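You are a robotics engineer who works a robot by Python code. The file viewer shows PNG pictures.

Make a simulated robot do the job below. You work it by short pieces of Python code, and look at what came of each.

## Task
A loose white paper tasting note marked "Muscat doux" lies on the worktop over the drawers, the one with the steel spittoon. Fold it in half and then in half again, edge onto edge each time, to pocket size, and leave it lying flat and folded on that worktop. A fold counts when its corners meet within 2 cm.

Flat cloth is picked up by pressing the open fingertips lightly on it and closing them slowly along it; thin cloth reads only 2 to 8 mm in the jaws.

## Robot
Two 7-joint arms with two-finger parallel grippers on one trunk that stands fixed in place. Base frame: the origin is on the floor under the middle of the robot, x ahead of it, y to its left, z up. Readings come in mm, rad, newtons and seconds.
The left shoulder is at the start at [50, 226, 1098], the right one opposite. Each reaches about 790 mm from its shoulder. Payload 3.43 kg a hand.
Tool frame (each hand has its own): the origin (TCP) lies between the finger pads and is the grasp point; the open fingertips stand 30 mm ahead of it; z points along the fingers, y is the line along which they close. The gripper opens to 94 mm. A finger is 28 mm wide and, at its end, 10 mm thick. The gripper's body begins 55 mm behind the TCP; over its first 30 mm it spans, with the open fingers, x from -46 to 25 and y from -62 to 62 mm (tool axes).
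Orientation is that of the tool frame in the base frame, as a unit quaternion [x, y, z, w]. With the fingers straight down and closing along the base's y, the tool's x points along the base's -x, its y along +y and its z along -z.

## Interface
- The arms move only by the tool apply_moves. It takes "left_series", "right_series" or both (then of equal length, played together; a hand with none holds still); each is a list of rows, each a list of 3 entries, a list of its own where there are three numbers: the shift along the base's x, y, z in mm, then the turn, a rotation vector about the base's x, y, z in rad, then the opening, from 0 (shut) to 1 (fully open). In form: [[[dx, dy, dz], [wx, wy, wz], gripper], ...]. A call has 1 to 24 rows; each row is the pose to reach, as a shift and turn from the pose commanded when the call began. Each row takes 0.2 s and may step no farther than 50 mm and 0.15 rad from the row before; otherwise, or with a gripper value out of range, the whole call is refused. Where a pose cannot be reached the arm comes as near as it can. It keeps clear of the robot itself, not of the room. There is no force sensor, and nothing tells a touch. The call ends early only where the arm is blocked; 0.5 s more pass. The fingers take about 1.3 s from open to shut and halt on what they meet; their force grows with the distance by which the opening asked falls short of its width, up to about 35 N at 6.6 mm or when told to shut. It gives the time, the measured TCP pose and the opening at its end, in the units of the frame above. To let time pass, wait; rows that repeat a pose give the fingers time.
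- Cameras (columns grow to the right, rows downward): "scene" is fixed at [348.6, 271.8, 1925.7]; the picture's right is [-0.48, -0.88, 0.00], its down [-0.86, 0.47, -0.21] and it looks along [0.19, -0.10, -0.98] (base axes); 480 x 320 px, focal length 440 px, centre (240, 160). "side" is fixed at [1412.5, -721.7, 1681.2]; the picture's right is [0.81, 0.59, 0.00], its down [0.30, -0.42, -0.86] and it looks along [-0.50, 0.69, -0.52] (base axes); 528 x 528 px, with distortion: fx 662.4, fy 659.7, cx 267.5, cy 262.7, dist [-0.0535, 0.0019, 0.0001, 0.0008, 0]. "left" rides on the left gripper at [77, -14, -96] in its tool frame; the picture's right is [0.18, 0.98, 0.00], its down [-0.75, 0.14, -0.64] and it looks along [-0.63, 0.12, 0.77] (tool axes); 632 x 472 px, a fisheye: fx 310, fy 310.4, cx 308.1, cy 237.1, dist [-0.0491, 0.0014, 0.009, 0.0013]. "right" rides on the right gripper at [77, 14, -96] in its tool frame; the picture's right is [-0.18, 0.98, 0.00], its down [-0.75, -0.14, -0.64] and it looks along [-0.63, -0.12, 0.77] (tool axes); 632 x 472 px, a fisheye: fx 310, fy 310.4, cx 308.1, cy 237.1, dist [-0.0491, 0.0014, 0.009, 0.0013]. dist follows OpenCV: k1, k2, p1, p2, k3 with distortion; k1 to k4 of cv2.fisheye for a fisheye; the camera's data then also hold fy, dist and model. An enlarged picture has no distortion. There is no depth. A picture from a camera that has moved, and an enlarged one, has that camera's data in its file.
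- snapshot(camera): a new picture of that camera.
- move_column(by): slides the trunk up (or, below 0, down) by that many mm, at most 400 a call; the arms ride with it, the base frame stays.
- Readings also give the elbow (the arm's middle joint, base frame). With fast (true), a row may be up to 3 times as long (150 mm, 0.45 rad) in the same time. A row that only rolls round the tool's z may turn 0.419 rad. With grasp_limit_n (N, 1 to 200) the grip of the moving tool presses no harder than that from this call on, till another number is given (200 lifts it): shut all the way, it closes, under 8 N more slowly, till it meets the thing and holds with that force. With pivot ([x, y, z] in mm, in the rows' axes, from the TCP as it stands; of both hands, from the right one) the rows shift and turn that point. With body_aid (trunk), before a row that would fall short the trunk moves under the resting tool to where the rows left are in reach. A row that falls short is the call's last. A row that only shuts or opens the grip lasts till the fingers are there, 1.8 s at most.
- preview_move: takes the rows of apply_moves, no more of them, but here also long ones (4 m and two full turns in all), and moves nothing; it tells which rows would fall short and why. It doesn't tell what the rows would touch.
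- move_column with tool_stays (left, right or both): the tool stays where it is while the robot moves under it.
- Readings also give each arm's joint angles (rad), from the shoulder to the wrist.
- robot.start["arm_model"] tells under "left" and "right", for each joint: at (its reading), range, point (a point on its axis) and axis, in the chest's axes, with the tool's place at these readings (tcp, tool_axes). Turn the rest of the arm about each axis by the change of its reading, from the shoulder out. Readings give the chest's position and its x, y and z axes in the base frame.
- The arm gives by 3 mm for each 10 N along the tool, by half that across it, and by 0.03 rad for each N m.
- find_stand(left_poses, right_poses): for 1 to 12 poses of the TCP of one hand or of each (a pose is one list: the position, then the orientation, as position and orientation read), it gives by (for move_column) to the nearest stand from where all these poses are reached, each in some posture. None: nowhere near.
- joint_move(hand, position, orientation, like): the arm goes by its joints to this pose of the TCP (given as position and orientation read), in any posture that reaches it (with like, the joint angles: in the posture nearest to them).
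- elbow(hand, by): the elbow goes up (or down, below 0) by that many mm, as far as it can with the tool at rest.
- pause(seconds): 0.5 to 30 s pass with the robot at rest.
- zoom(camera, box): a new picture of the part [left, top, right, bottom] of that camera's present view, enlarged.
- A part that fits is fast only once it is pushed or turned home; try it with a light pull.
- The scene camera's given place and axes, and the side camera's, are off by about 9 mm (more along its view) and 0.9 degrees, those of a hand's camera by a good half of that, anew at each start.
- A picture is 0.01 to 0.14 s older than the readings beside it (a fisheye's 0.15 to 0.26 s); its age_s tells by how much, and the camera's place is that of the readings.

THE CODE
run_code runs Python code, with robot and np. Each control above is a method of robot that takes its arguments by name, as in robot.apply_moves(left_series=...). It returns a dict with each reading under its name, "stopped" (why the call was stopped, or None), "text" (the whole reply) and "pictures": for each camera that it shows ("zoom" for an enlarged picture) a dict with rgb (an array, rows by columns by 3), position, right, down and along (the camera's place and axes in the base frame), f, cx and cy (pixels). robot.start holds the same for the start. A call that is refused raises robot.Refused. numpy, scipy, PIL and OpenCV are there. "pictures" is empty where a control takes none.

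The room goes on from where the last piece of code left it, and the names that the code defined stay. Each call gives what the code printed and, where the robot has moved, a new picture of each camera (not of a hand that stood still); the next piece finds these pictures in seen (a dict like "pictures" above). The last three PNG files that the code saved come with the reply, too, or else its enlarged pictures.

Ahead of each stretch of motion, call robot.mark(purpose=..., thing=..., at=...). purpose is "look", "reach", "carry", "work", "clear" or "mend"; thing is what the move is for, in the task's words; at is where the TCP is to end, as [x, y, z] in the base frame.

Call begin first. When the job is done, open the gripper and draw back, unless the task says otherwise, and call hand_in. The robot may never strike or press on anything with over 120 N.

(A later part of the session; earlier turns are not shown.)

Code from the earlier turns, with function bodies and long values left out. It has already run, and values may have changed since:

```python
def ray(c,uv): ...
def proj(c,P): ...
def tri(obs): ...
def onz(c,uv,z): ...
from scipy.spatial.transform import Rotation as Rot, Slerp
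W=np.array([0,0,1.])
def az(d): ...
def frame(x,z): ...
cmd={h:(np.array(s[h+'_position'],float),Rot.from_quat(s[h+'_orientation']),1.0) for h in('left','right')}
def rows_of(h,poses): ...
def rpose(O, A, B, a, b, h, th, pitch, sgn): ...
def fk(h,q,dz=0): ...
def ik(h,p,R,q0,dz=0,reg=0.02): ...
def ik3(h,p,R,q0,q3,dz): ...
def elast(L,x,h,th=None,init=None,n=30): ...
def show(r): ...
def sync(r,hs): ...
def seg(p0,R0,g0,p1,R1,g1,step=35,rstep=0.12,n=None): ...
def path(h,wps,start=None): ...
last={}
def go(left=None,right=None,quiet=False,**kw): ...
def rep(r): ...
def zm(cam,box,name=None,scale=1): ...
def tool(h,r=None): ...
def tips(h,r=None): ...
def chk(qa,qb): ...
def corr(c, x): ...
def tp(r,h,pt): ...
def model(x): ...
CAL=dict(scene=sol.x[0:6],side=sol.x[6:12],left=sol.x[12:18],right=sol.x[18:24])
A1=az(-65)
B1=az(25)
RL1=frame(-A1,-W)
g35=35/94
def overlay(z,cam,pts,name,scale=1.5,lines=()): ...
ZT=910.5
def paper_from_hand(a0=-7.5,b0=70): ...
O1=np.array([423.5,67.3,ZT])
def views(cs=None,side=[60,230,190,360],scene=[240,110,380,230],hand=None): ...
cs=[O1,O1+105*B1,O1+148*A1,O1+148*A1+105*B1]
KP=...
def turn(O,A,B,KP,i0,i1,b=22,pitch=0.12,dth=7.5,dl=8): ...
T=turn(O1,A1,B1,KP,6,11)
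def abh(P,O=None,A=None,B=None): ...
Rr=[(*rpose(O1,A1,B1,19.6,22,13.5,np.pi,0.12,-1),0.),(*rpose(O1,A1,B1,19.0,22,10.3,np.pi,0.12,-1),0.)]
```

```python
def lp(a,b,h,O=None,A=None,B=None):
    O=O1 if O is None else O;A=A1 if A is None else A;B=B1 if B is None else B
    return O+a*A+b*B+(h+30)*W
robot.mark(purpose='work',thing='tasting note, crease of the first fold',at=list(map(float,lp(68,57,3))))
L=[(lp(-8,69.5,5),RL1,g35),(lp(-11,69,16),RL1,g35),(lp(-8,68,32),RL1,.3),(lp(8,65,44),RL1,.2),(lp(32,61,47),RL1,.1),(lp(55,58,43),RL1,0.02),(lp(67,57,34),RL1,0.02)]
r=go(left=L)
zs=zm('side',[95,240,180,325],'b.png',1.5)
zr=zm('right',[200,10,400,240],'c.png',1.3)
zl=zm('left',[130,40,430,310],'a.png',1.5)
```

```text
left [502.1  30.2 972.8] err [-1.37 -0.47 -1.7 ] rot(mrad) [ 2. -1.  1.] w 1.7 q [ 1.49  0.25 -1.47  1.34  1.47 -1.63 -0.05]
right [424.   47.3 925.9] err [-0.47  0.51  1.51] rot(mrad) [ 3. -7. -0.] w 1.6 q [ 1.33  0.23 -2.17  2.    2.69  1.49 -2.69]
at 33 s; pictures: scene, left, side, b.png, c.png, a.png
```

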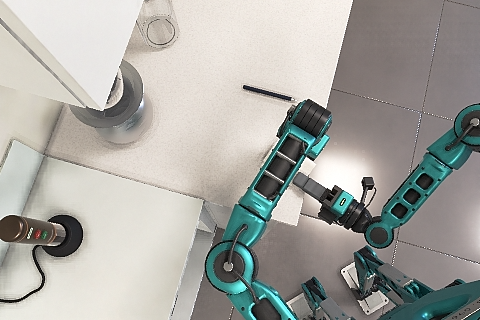

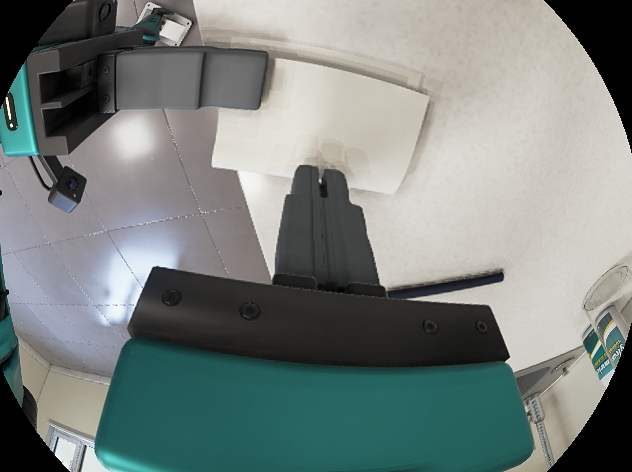

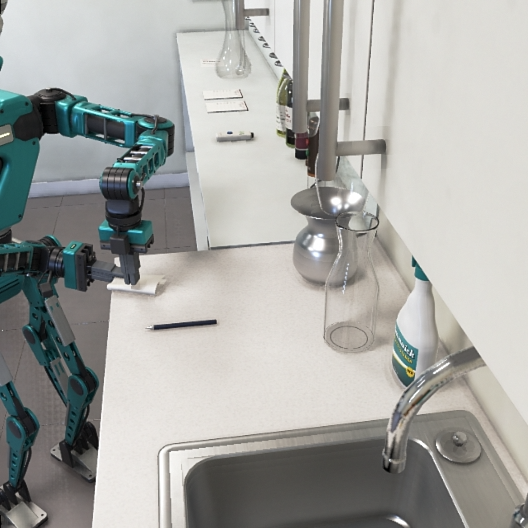

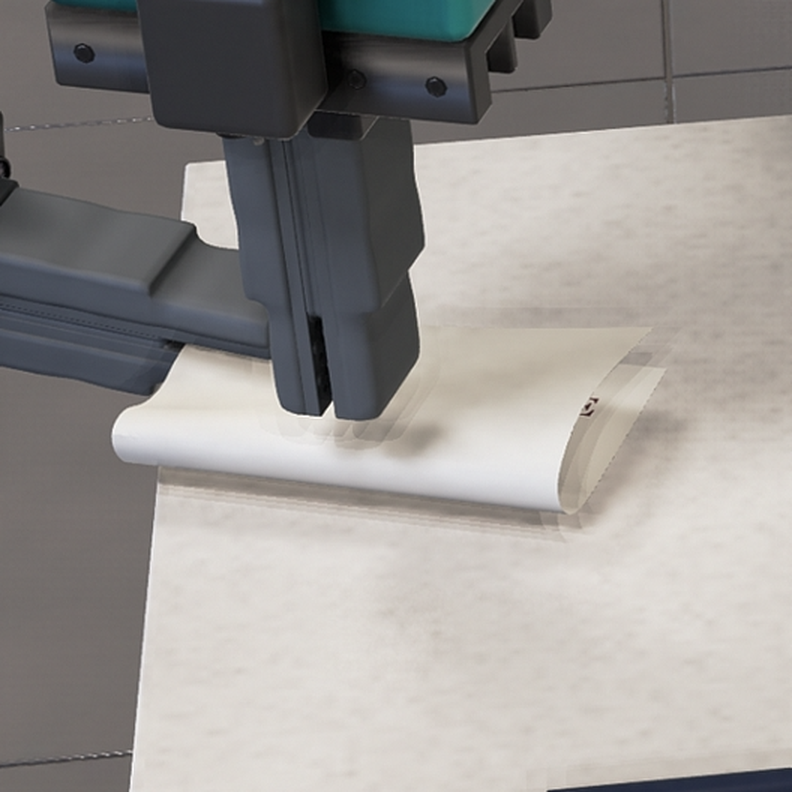

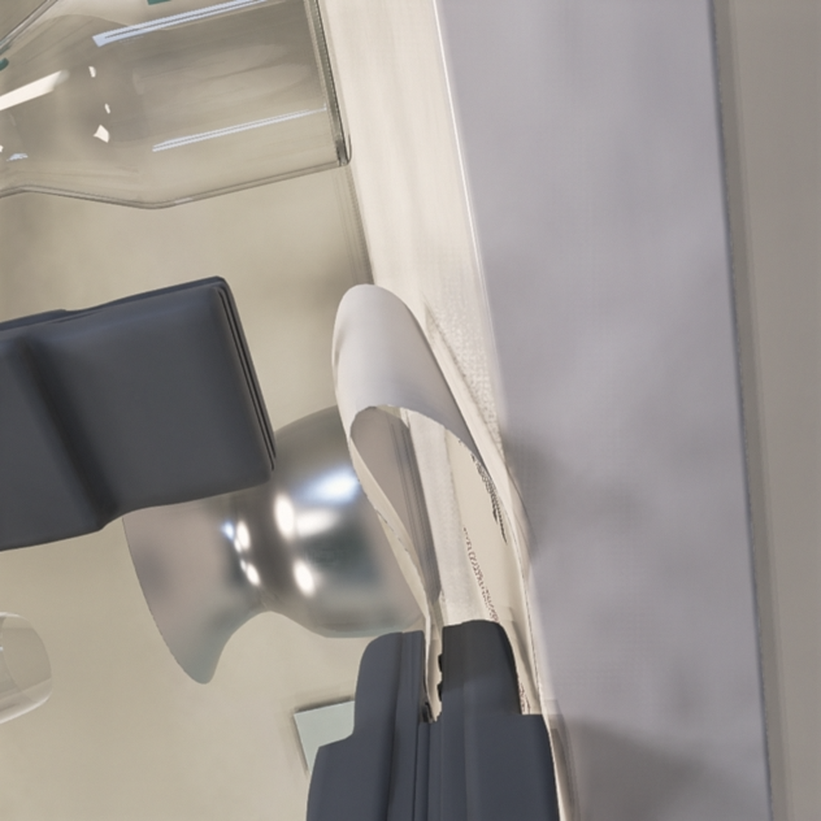

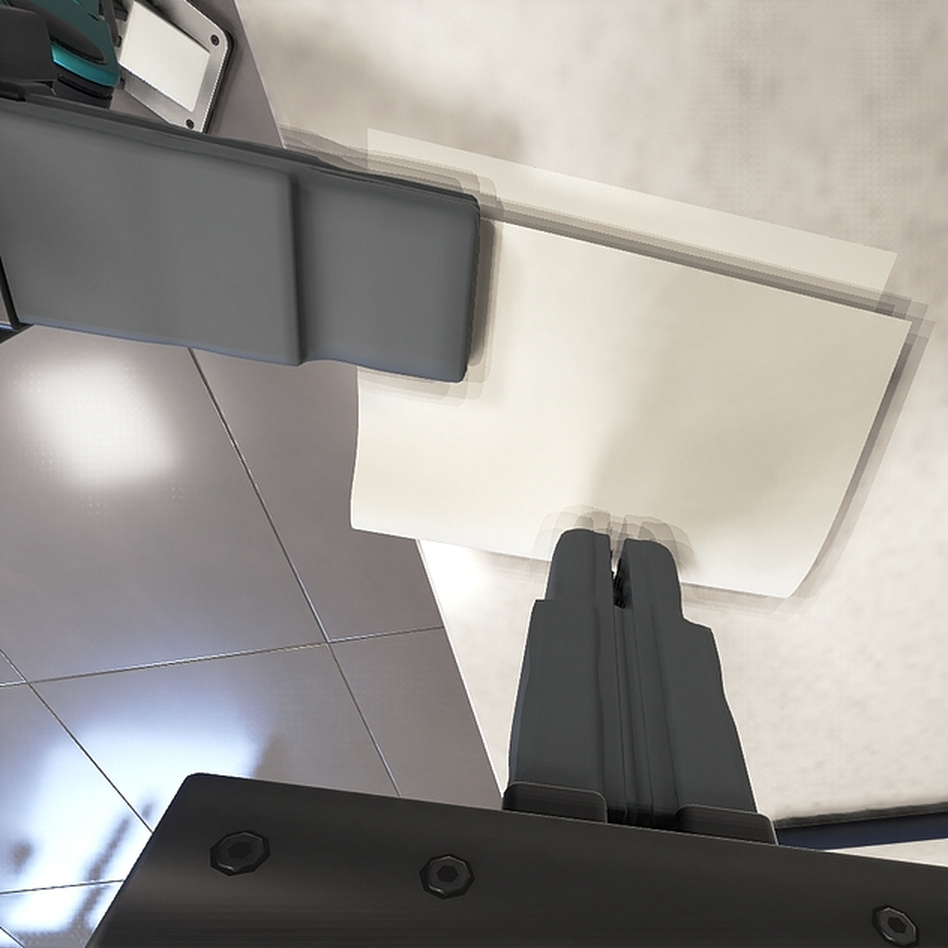

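```python
cl=corr(zl,CAL['left']);cs_=corr(zs,CAL['side']);cr=corr(zr,CAL['right'])
k=1/1.5
for nm,pl,ps_ in(('lowfar',(896,253),(666,368)),('flapfar',(909,321),(652,327))):
    P,e=tri([(cl,np.array(pl)*k),(cs_,np.array(ps_)*k)]);print(nm,abh(P),e)
print('TL',abh(onz(cl,np.array((368,129))*k,ZT)),'TR',abh(onz(cl,np.array((896,253))*k,ZT)))
for h in(12,16):print('flap edge',h,abh(onz(cl,np.array((482,217))*k,ZT+h)),abh(onz(cl,np.array((700,268))*k,ZT+h)),'apex',abh(onz(cl,np.array((353,527))*k,ZT+h)),abh(onz(cl,np.array((792,598))*k,ZT+h)))
print(abh(tips('left')))
```

```text
lowfar [ -1.8  104.41  -1.06] [0.4, 0.4]
flapfar [  6.77 105.37  15.63] [0.4, 0.4]
TL [-1.08  1.99  0.  ] TR [ -1.69 103.67   0.  ]
flap edge 12 [ 6.62 24.56 12.  ] [ 6.69 64.71 12.  ] apex [71.81  1.46 12.  ] [ 70.29 107.8   12.  ]
flap edge 16 [ 6.13 24.96 16.  ] [ 6.2  64.04 16.  ] apex [69.6   2.47 16.  ] [ 68.12 106.    16.  ]
[[52.81 54.74 32.31]
 [80.81 54.77 32.28]
 [52.82 44.74 32.3 ]
 [80.82 44.77 32.27]
 [52.81 56.44 32.32]
 [80.81 56.47 32.29]
 [52.8  66.44 32.33]
 [80.8  66.47 32.3 ]]
at 33 s; pictures: none, as the robot has not moved
```

```python
rp=lambda a,h,b=22,g=0.:(*rpose(O1,A1,B1,a,b,h,np.pi,0.12,-1),g)
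L=[(lp(69,58,25),RL1,.02),(lp(69,58,18),RL1,.02),(lp(69,58,15),RL1,.02),(lp(69,58,15),RL1,.02),(lp(65.5,58,15),RL1,.02),(lp(62,58,15),RL1,.02),(lp(62,58,15),RL1,.02)]
Rr=[rp(19,10.3),rp(19,10.3),rp(19,10.3),rp(19,13.8),rp(15.5,13.8),rp(12,13.8),rp(12,10.3)]
r=go(left=L,right=Rr)
zs=zm('side',[95,240,180,325],'b.png',1.5)
zr=zm('right',[200,10,400,240],'c.png',1.3)
zl=zm('left',[130,40,430,310],'a.png',1.5)
print(abh(tips('left'))[[0,1]],abh(tips('right'))[[1,7]])
```

```text
left [501.4  35.4 955.8] err [-0.87 -0.22  0.3 ] rot(mrad) [ 1. -3.  1.] w 1.7 q [ 1.45  0.27 -1.48  1.36  1.45 -1.61 -0.05]
right [421.7  52.7 925.4] err [ 0.18 -0.43  1.01] rot(mrad) [ 5. -2. -0.] w 1.6 q [ 1.32  0.21 -2.16  1.99  2.7   1.5  -2.7 ]
[[47.85 56.34 15.29]
 [75.85 56.37 15.31]] [[-1.54 22.09 12.26]
 [-1.57 20.74  0.74]]
at 34 s; pictures: scene, right, left, side, b.png, c.png, a.png
```

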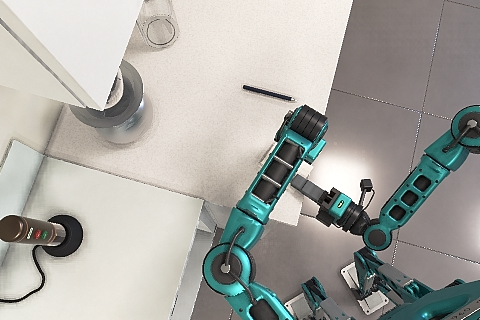

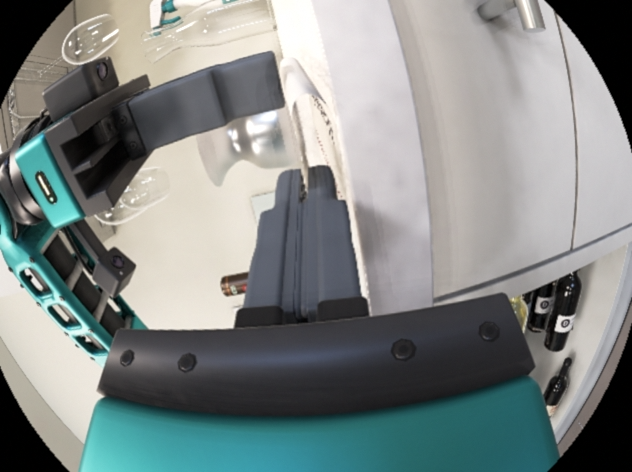

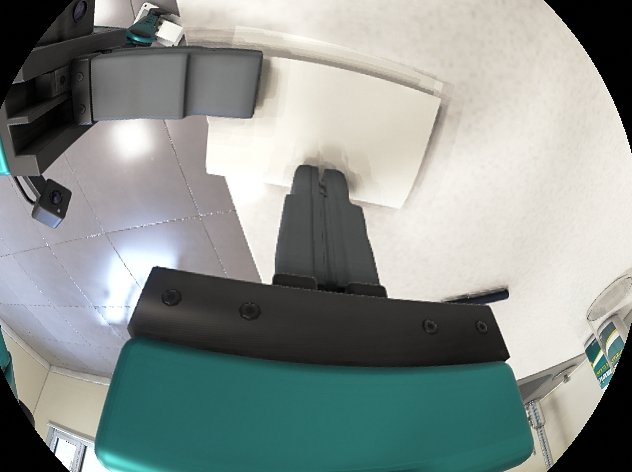

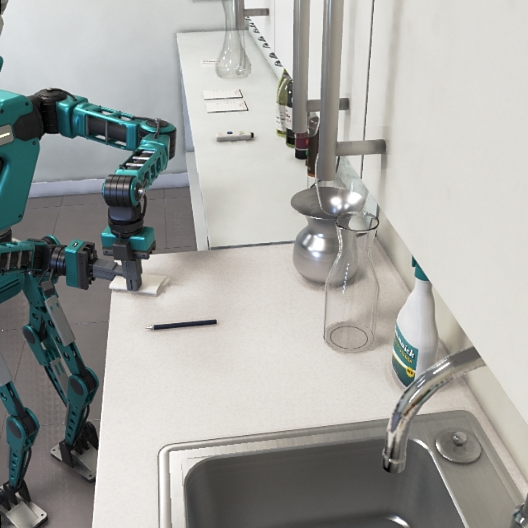

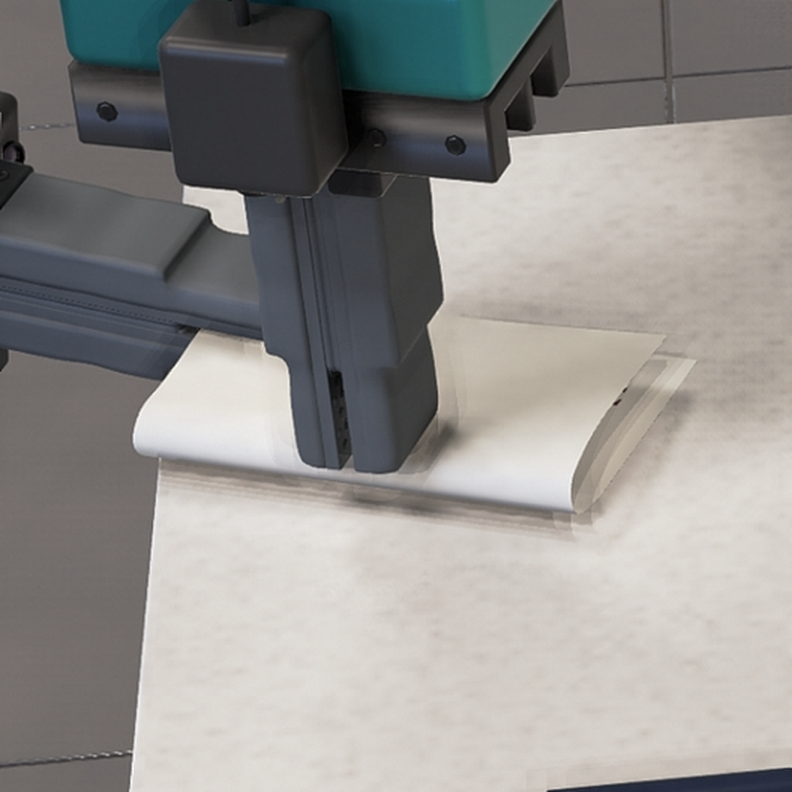

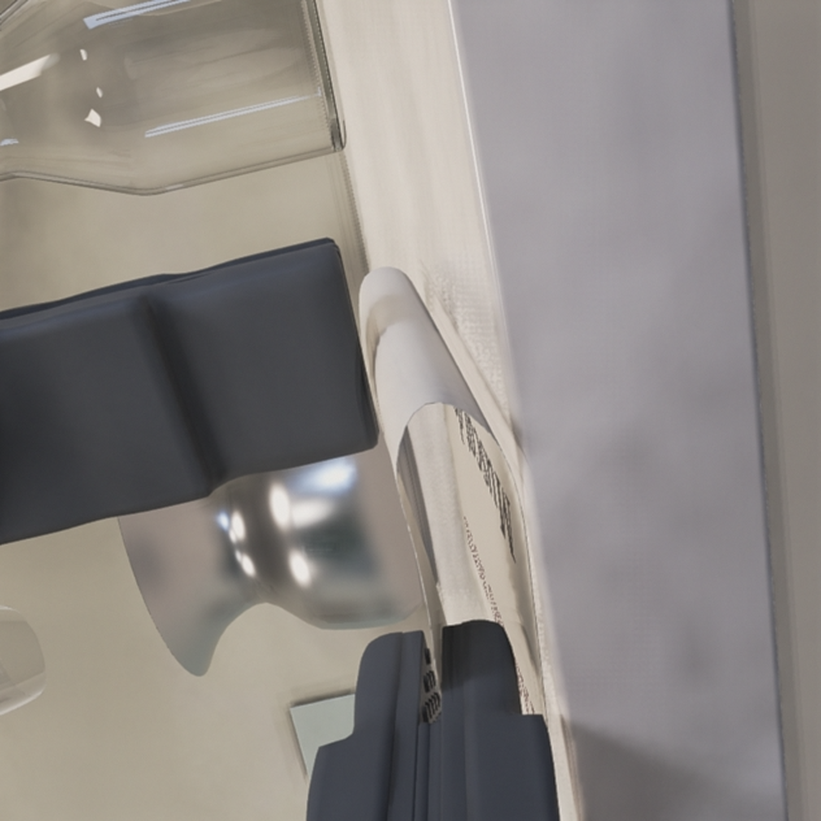

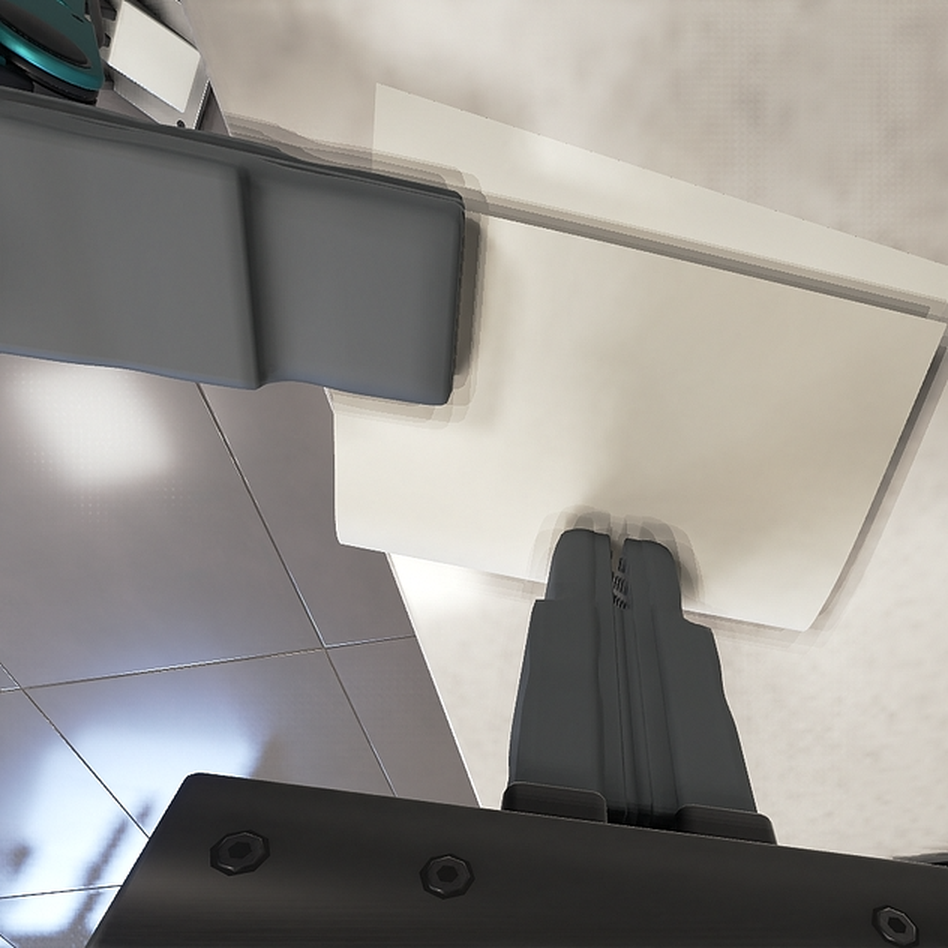

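```python
zl=zm('left',[180,10,480,230],'a.png',1.5)
zr=zm('right',[260,40,400,210],'c.png',1.5)
zc_=zm('scene',[255,125,345,215],'b.png',2)
```

```text
at 34 s; pictures: a.png, c.png, b.png
```

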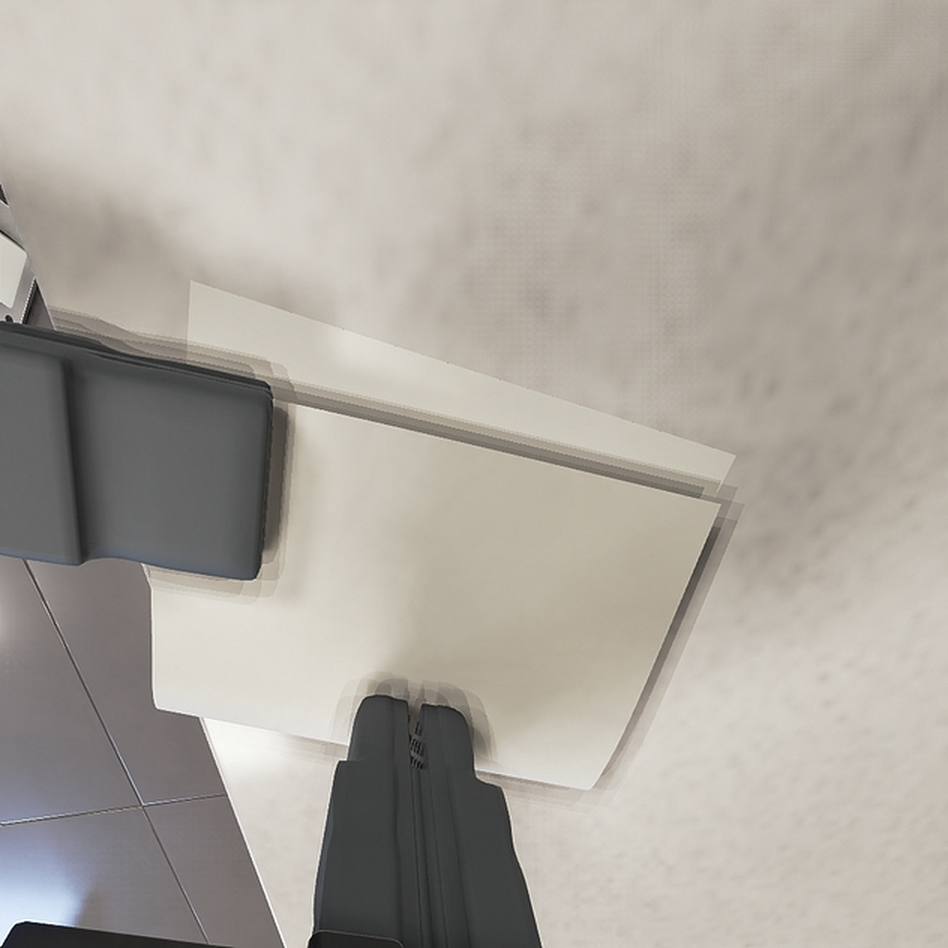

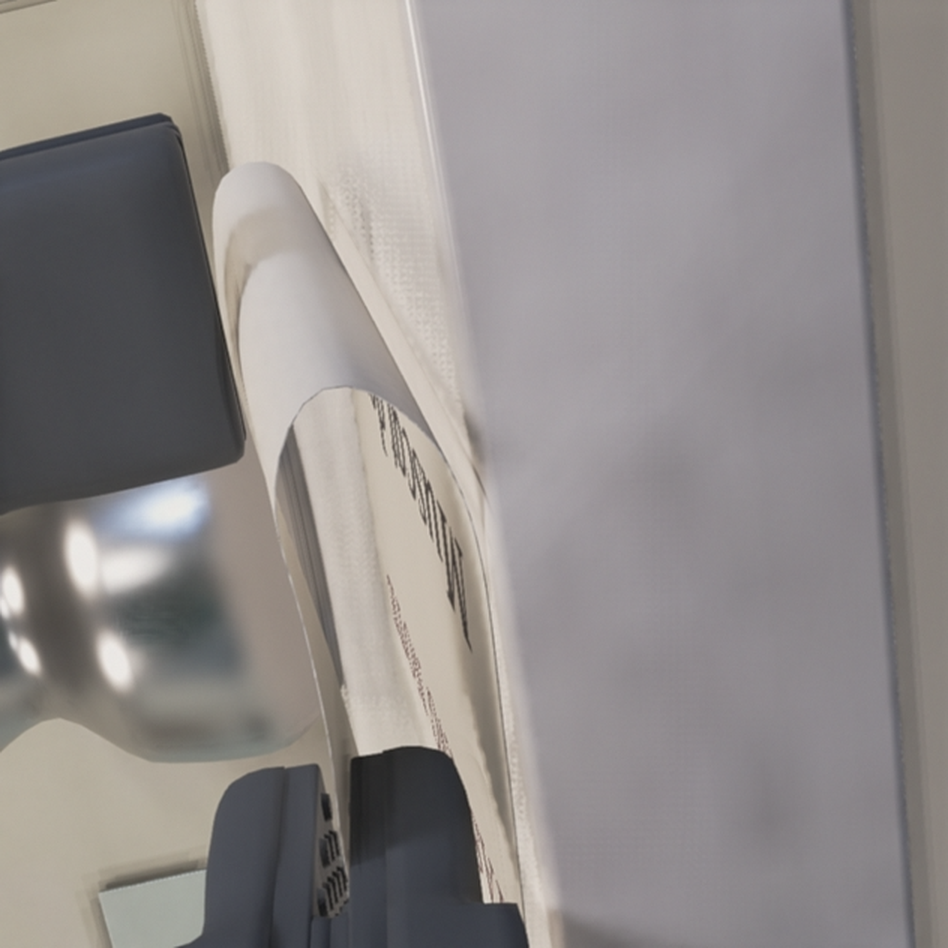

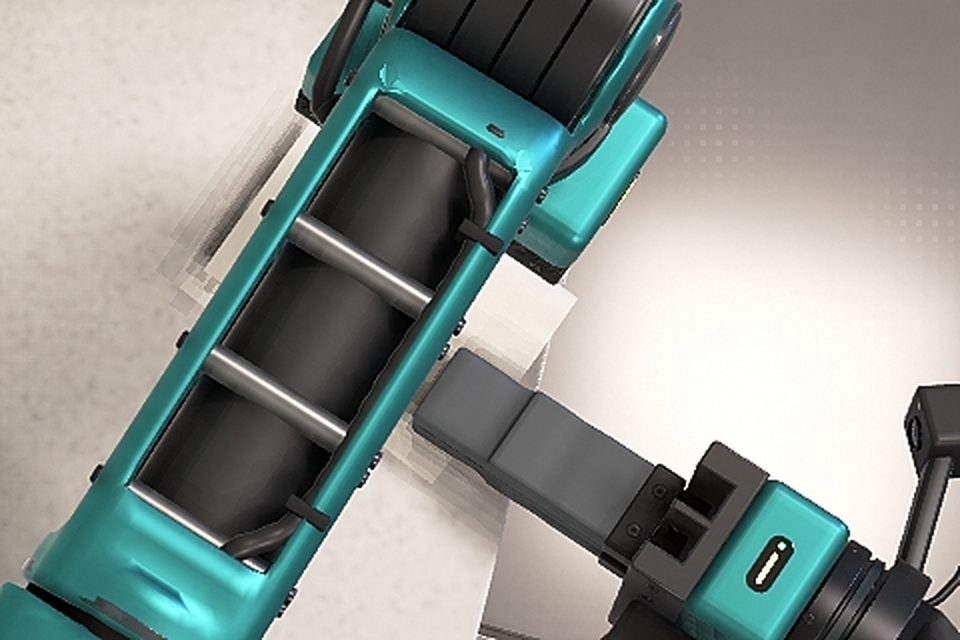

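```python
cl=corr(zl,CAL['left']);cs_=corr(zs,CAL['side'])
for nm,pl,ps_ in(('lowfar',(736,455),(697,360)),('flapfar',(720,504),(666,335))):
    P,e=tri([(cl,np.array(pl)*k),(cs_,np.array(ps_)*k)]);print(nm,abh(P),e)
print('TL',abh(onz(cl,np.array((191,280))*k,ZT)),'TR',abh(onz(cl,np.array((736,455))*k,ZT)))
for h in(12,):print('flap edge',h,abh(onz(cl,np.array((274,400))*k,ZT+h)),abh(onz(cl,np.array((500,452))*k,ZT+h)),'apex',abh(onz(cl,np.array((156,708))*k,ZT+10)),abh(onz(cl,np.array((590,790))*k,ZT+10)),'side',abh(onz(cl,np.array((150,580))*k,ZT+h)))
```

```text
lowfar [ -7.18 110.82  -1.06] [0.3, 0.3]
flapfar [  0.01 106.71   9.86] [0.4, 0.4]
TL [-13.09   7.33   0.  ] TR [ -7.4  110.59   0.  ]
flap edge 12 [-0.51 23.88 12.  ] [-0.59 63.69 12.  ] apex [63.4   2.35 10.  ] [ 65.6  108.32  10.  ] side [33.84  2.41 12.  ]
at 34 s; pictures: none, as the robot has not moved
```

```python
robot.mark(purpose='mend',thing='tasting note, slipped bottom layer',at=list(map(float,lp(-20,76,1))))
RLm=Rot.from_rotvec(W*np.radians(-2))*RL1
L=[(lp(62,58,24),RL1,.02),(lp(52,61,35),RL1,.08),(lp(25,67,38),RL1,.2),(lp(-4,73,32),RLm,.32),(lp(-19,76,20),RLm,g35),(lp(-21,76,7),RLm,g35)]
r=go(left=L)
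zs=zm('side',[100,240,185,325],'b.png',1.5)
zl=zm('left',[170,130,400,310],'a.png',1.5)
print(abh(tips('left')))
```

```text
left [483.5 119.2 947.2] err [-0.    0.75 -0.3 ] rot(mrad) [ 1. -6.  0.] w 34.5 q [ 1.43  0.54 -1.48  1.59  1.45 -1.59 -0.12]
right [421.7  52.7 925.4] err [ 0.18 -0.43  1.01] rot(mrad) [ 5. -2. -0.] w 1.6 q [ 1.32  0.21 -2.16  1.99  2.7   1.5  -2.7 ]
[[-36.23  59.73   6.59]
 [ -8.25  58.75   6.62]
 [-36.58  49.73   6.53]
 [ -8.6   48.76   6.57]
 [-35.03  94.2    6.78]
 [ -7.05  93.23   6.81]
 [-34.68 104.2    6.84]
 [ -6.7  103.22   6.87]]
at 36 s; pictures: scene, left, side, b.png, a.png
```

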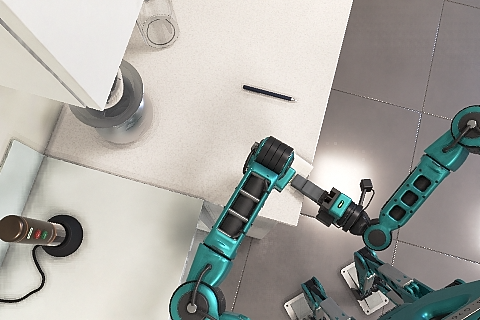

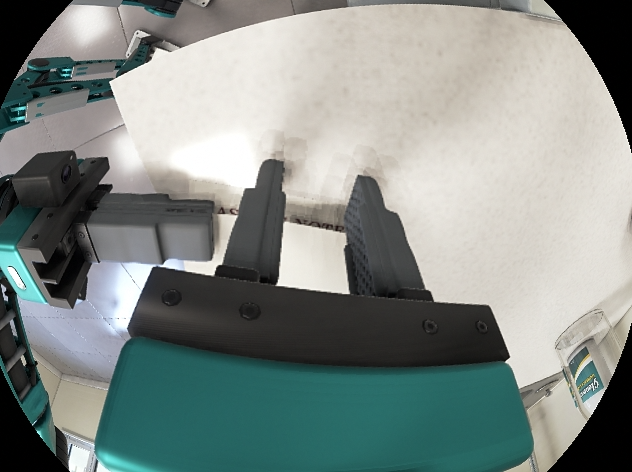

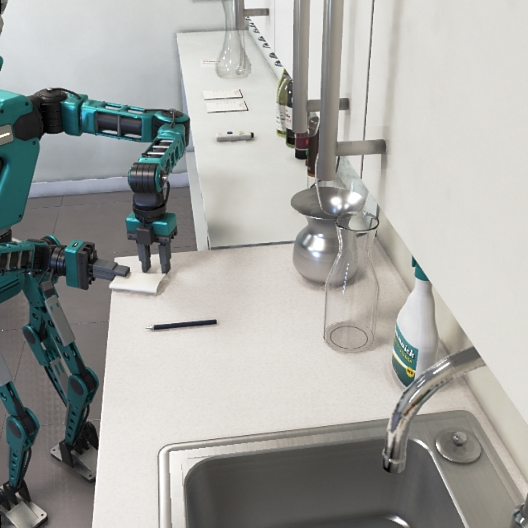

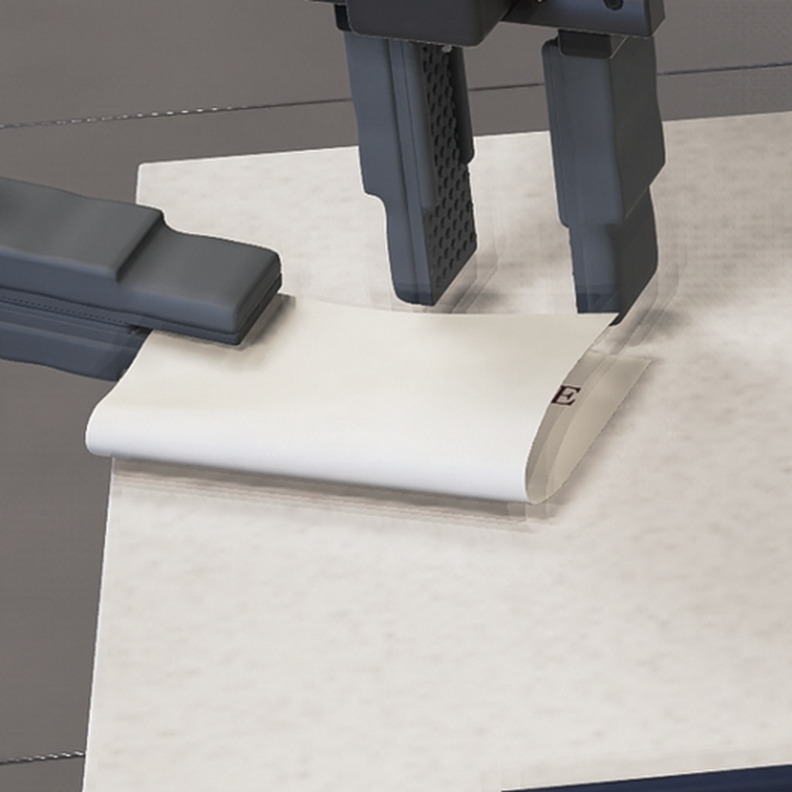

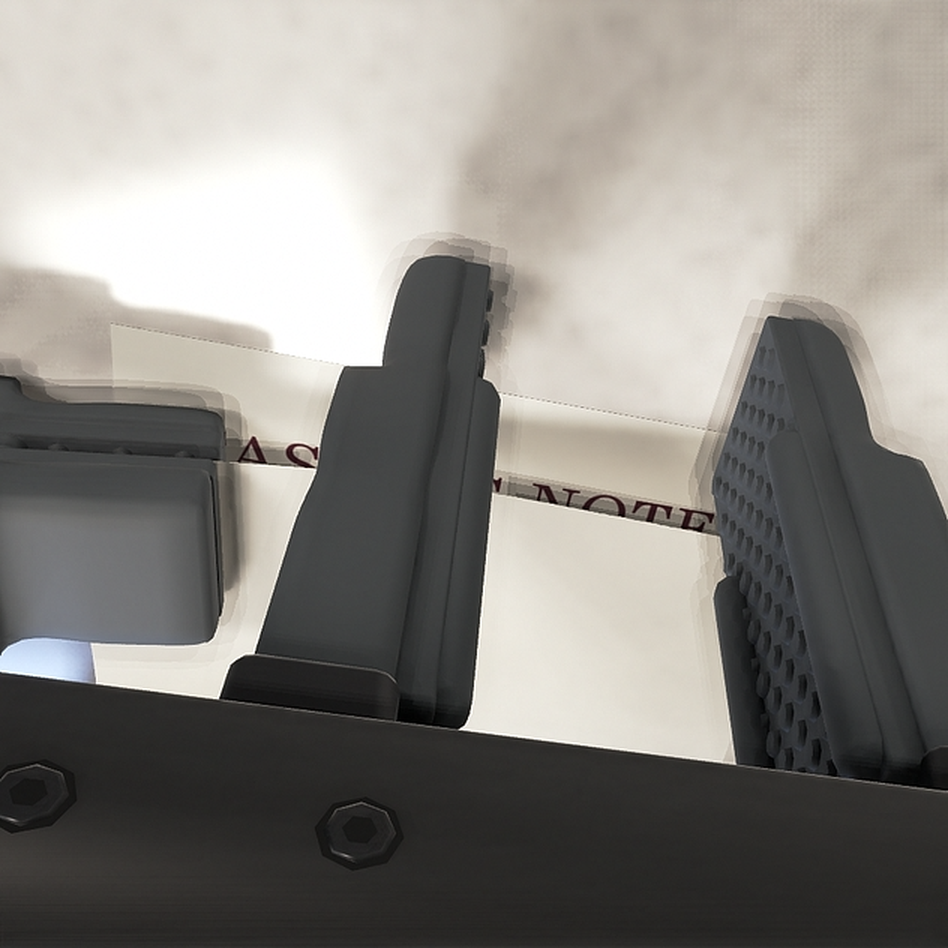

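```python
cl=corr(zl,CAL['left']);cs_=corr(zs,CAL['side'])
for uv in((111,323),(345,366),(502,394),(724,432)): print(abh(onz(cl,np.array(uv)*k,ZT)))
print('side TR',abh(onz(cs_,np.array((652,360))*k,ZT)))
print('finger corner',abh(onz(cl,np.array((714,484))*k,ZT+6.8)),'flap',abh(onz(cl,np.array((226,461))*k,ZT+12)),abh(onz(cl,np.array((720,535))*k,ZT+13)))
```

```text
[-17.95  10.93   0.  ]
[-16.17  42.31   0.  ]
[-15.05  64.35   0.  ]
[-13.67  96.89   0.  ]
side TR [ -5.48 111.6    0.  ]
finger corner [-9.13 95.85  6.8 ] flap [-6.3 28.5 12. ] [-4.94 97.14 13.  ]
at 36 s; pictures: none, as the robot has not moved
```

```python
import time
time.sleep(0.6)
sn=robot.snapshot(camera='left');print(sn['text'])
zl2=zm('left',[170,130,400,310],'a.png',1.5)
print(zl2['age_s'],zl['position'],zl2['position'],np.abs(zl2['rgb'].astype(int)-zl['rgb']).mean())
zs2=zm('side',[125,250,180,305],'b.png',1.5)
```

```text
taken
0.198 [ 440.3  184.2 1041.8] [ 440.3  184.2 1041.8] 9.417482841959087
at 36 s; pictures: a.png, b.png
```

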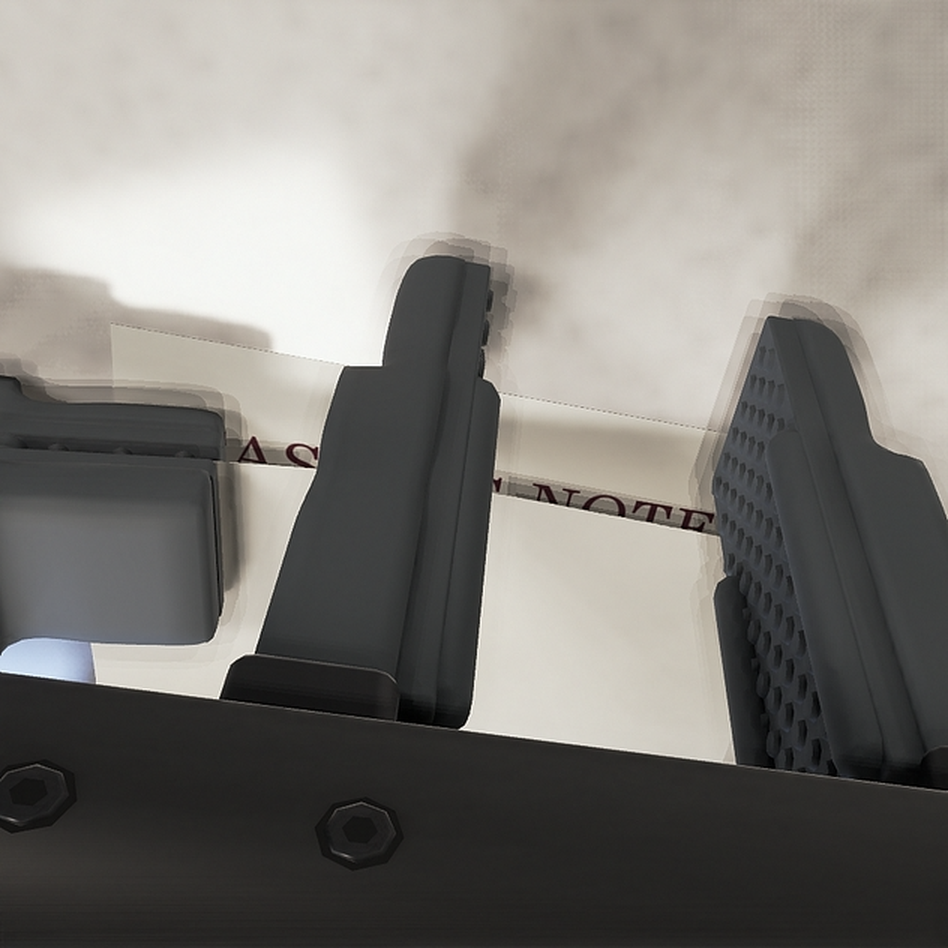

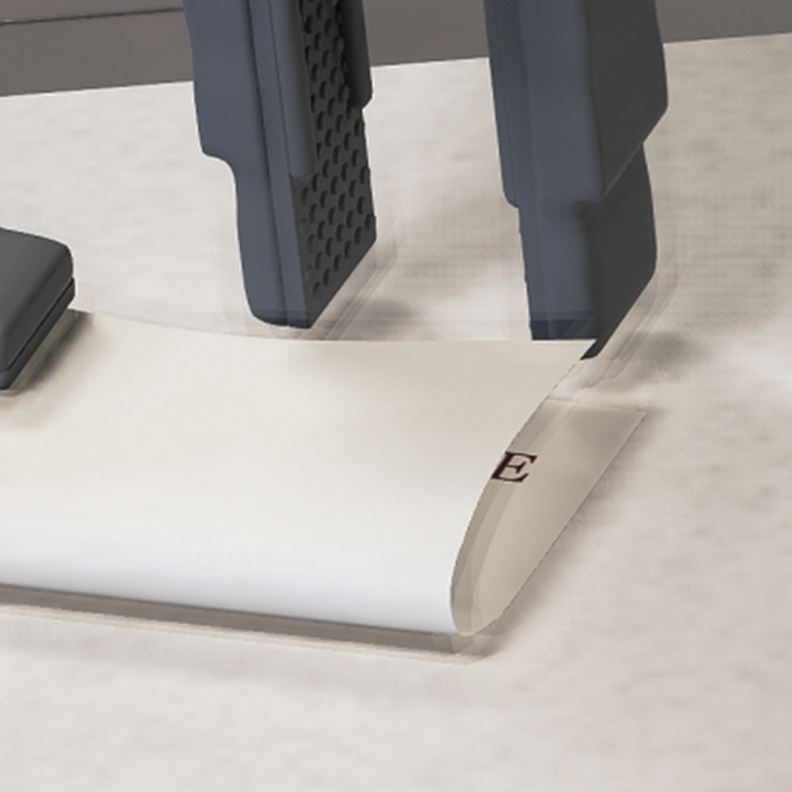

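```python
Oo,Ao,Bo=O1.copy(),A1.copy(),B1.copy()
O1=Oo-13.5*Ao+7.3*Bo;A1=az(-68.1);B1=az(21.9);RL1=frame(-A1,-W)
print(abh(cmd['left'][0]),abh(tips('right'))[[0,1]])
hl=lp(-10.2,69,-1.0)
pr=cmd['right'];up=(pr[0]+4.5*W,pr[1],0.)
tg=rp(17.8,14.8,20.3)
mid=seg(*up,*tg,n=3)
L=[(lp(-10.2,69,2.5),RL1,g35),(hl,RL1,g35),(hl,RL1,g35)]
Rr=[pr,pr,pr,up]+mid+[rp(17.8,10.1,20.3)]
r=go(left=L,right=Rr)
zs=zm('side',[100,240,185,325],'b.png',1.5)
zl=zm('left',[170,130,400,310],'a.png',1.5)
print(abh(tips('left'))[[1,5]],abh(tips('right'))[[1,7]])
```

```text
[-11.2   68.19  37.  ] [[39.11 16.93 12.17]
 [11.15 15.41 12.26]]
left [483.8 117.3 941.1] err [-0.83 -0.52  1.6 ] rot(mrad) [-3. -5.  2.] w 34.5 q [ 1.42  0.53 -1.49  1.58  1.44 -1.58 -0.14]
right [422.6  60.6 927. ] err [ 0.35 -1.97  2.81] rot(mrad) [ 4. -2.  4.] w 1.6 q [ 1.3   0.16 -2.14  1.96  2.74  1.55 -2.71]
[[ 4.16 50.92  0.61]
 [ 4.09 85.42  0.73]] [[ 5.64 19.94 13.85]
 [ 5.6  18.59  2.33]]
at 38 s; pictures: scene, right, left, side, b.png, a.png
```

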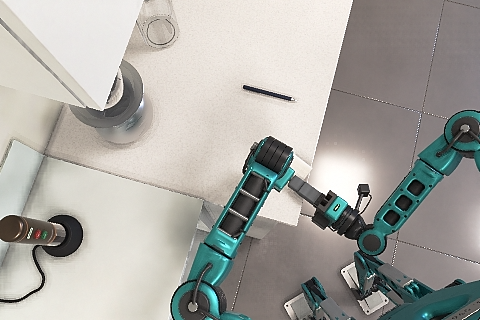

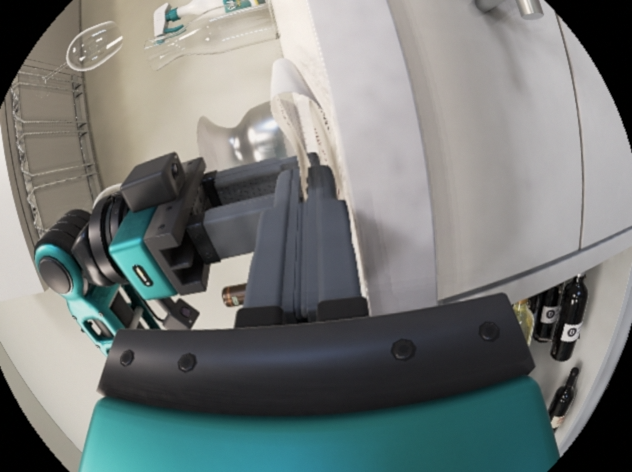

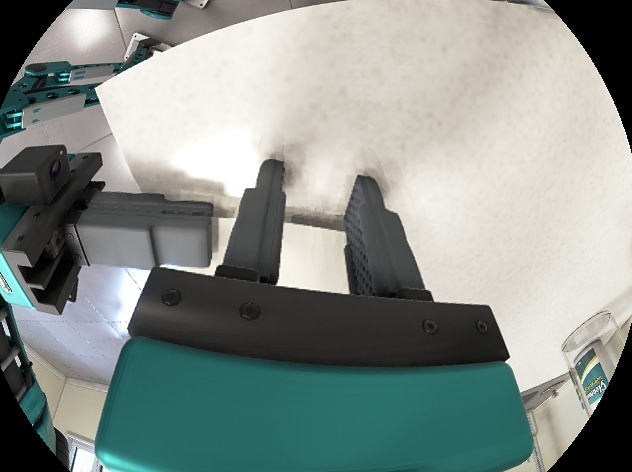

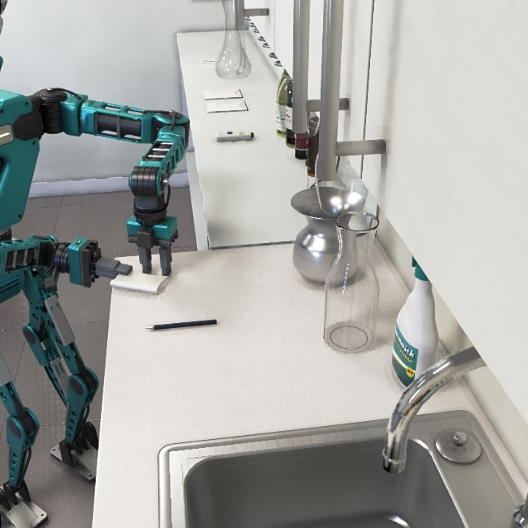

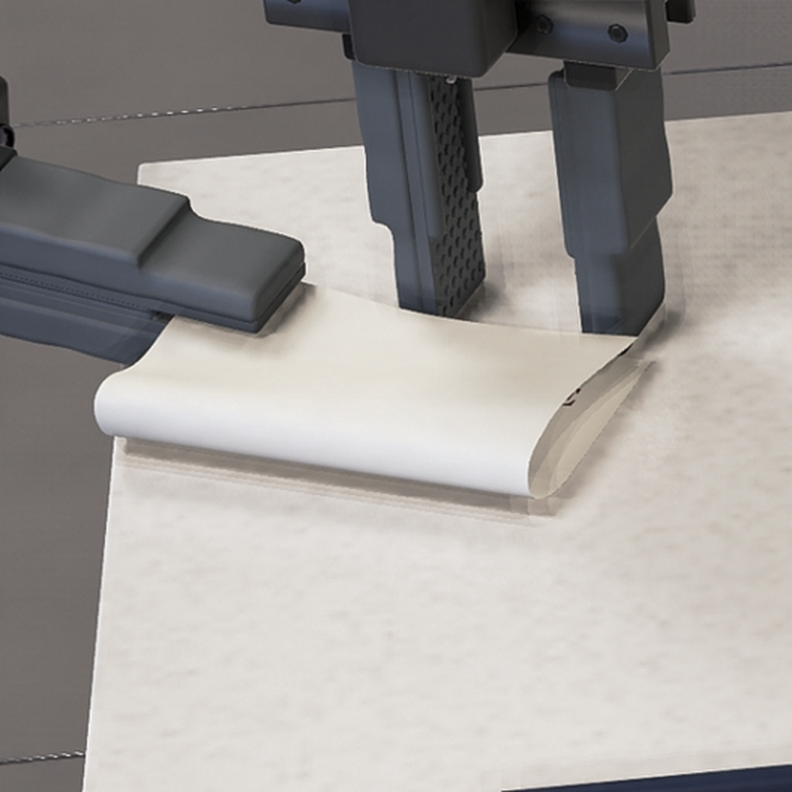

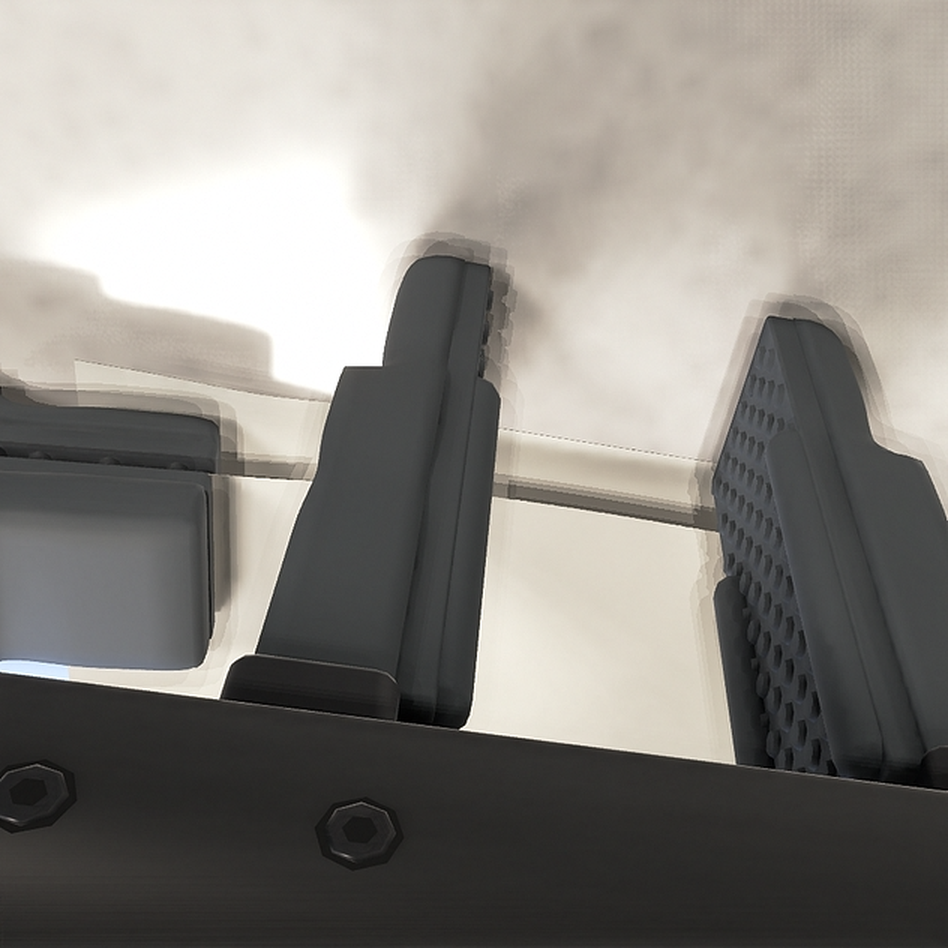

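```python
print(last['r']['text'])
zr=zm('right',[270,120,390,260],'c.png',1.5)
zs=zm('side',[95,250,150,305],'b.png',1.5)
zl=zm('left',[90,160,250,290],'a.png',1.5)
```

```text
clock: 37.6
left_position: [483.8, 117.3, 941.1]
left_orientation: [0.559, 0.829, 0.0, 0.003]
left_grip_width: 34.5
left_joint angles: [1.419, 0.532, -1.487, 1.58, 1.438, -1.576, -0.145]
left_elbow: [317.9, 361.4, 1128.2]
right_position: [422.6, 60.6, 927.0]
right_orientation: [0.619, -0.418, 0.37, -0.552]
right_grip_width: 1.6
right_joint angles: [1.297, 0.162, -2.136, 1.957, 2.737, 1.55, -2.714]
right_elbow: [339.7, -259.3, 1078.1]
left joints allow a turn about the tool's z of: [2.793, -3.142]
right joints allow a turn about the tool's z of: [4.712, -0.349]
trunk travel left (down, up): [-195.0, 72.0]
chest position: [-1.1, 0.7, 1170.5]
chest axes: [[1.0, 0.0, 0.0005], [0.0, 1.0, 0.0], [-0.0005, 0.0, 1.0]]
at 38 s; pictures: c.png, b.png, a.png
```

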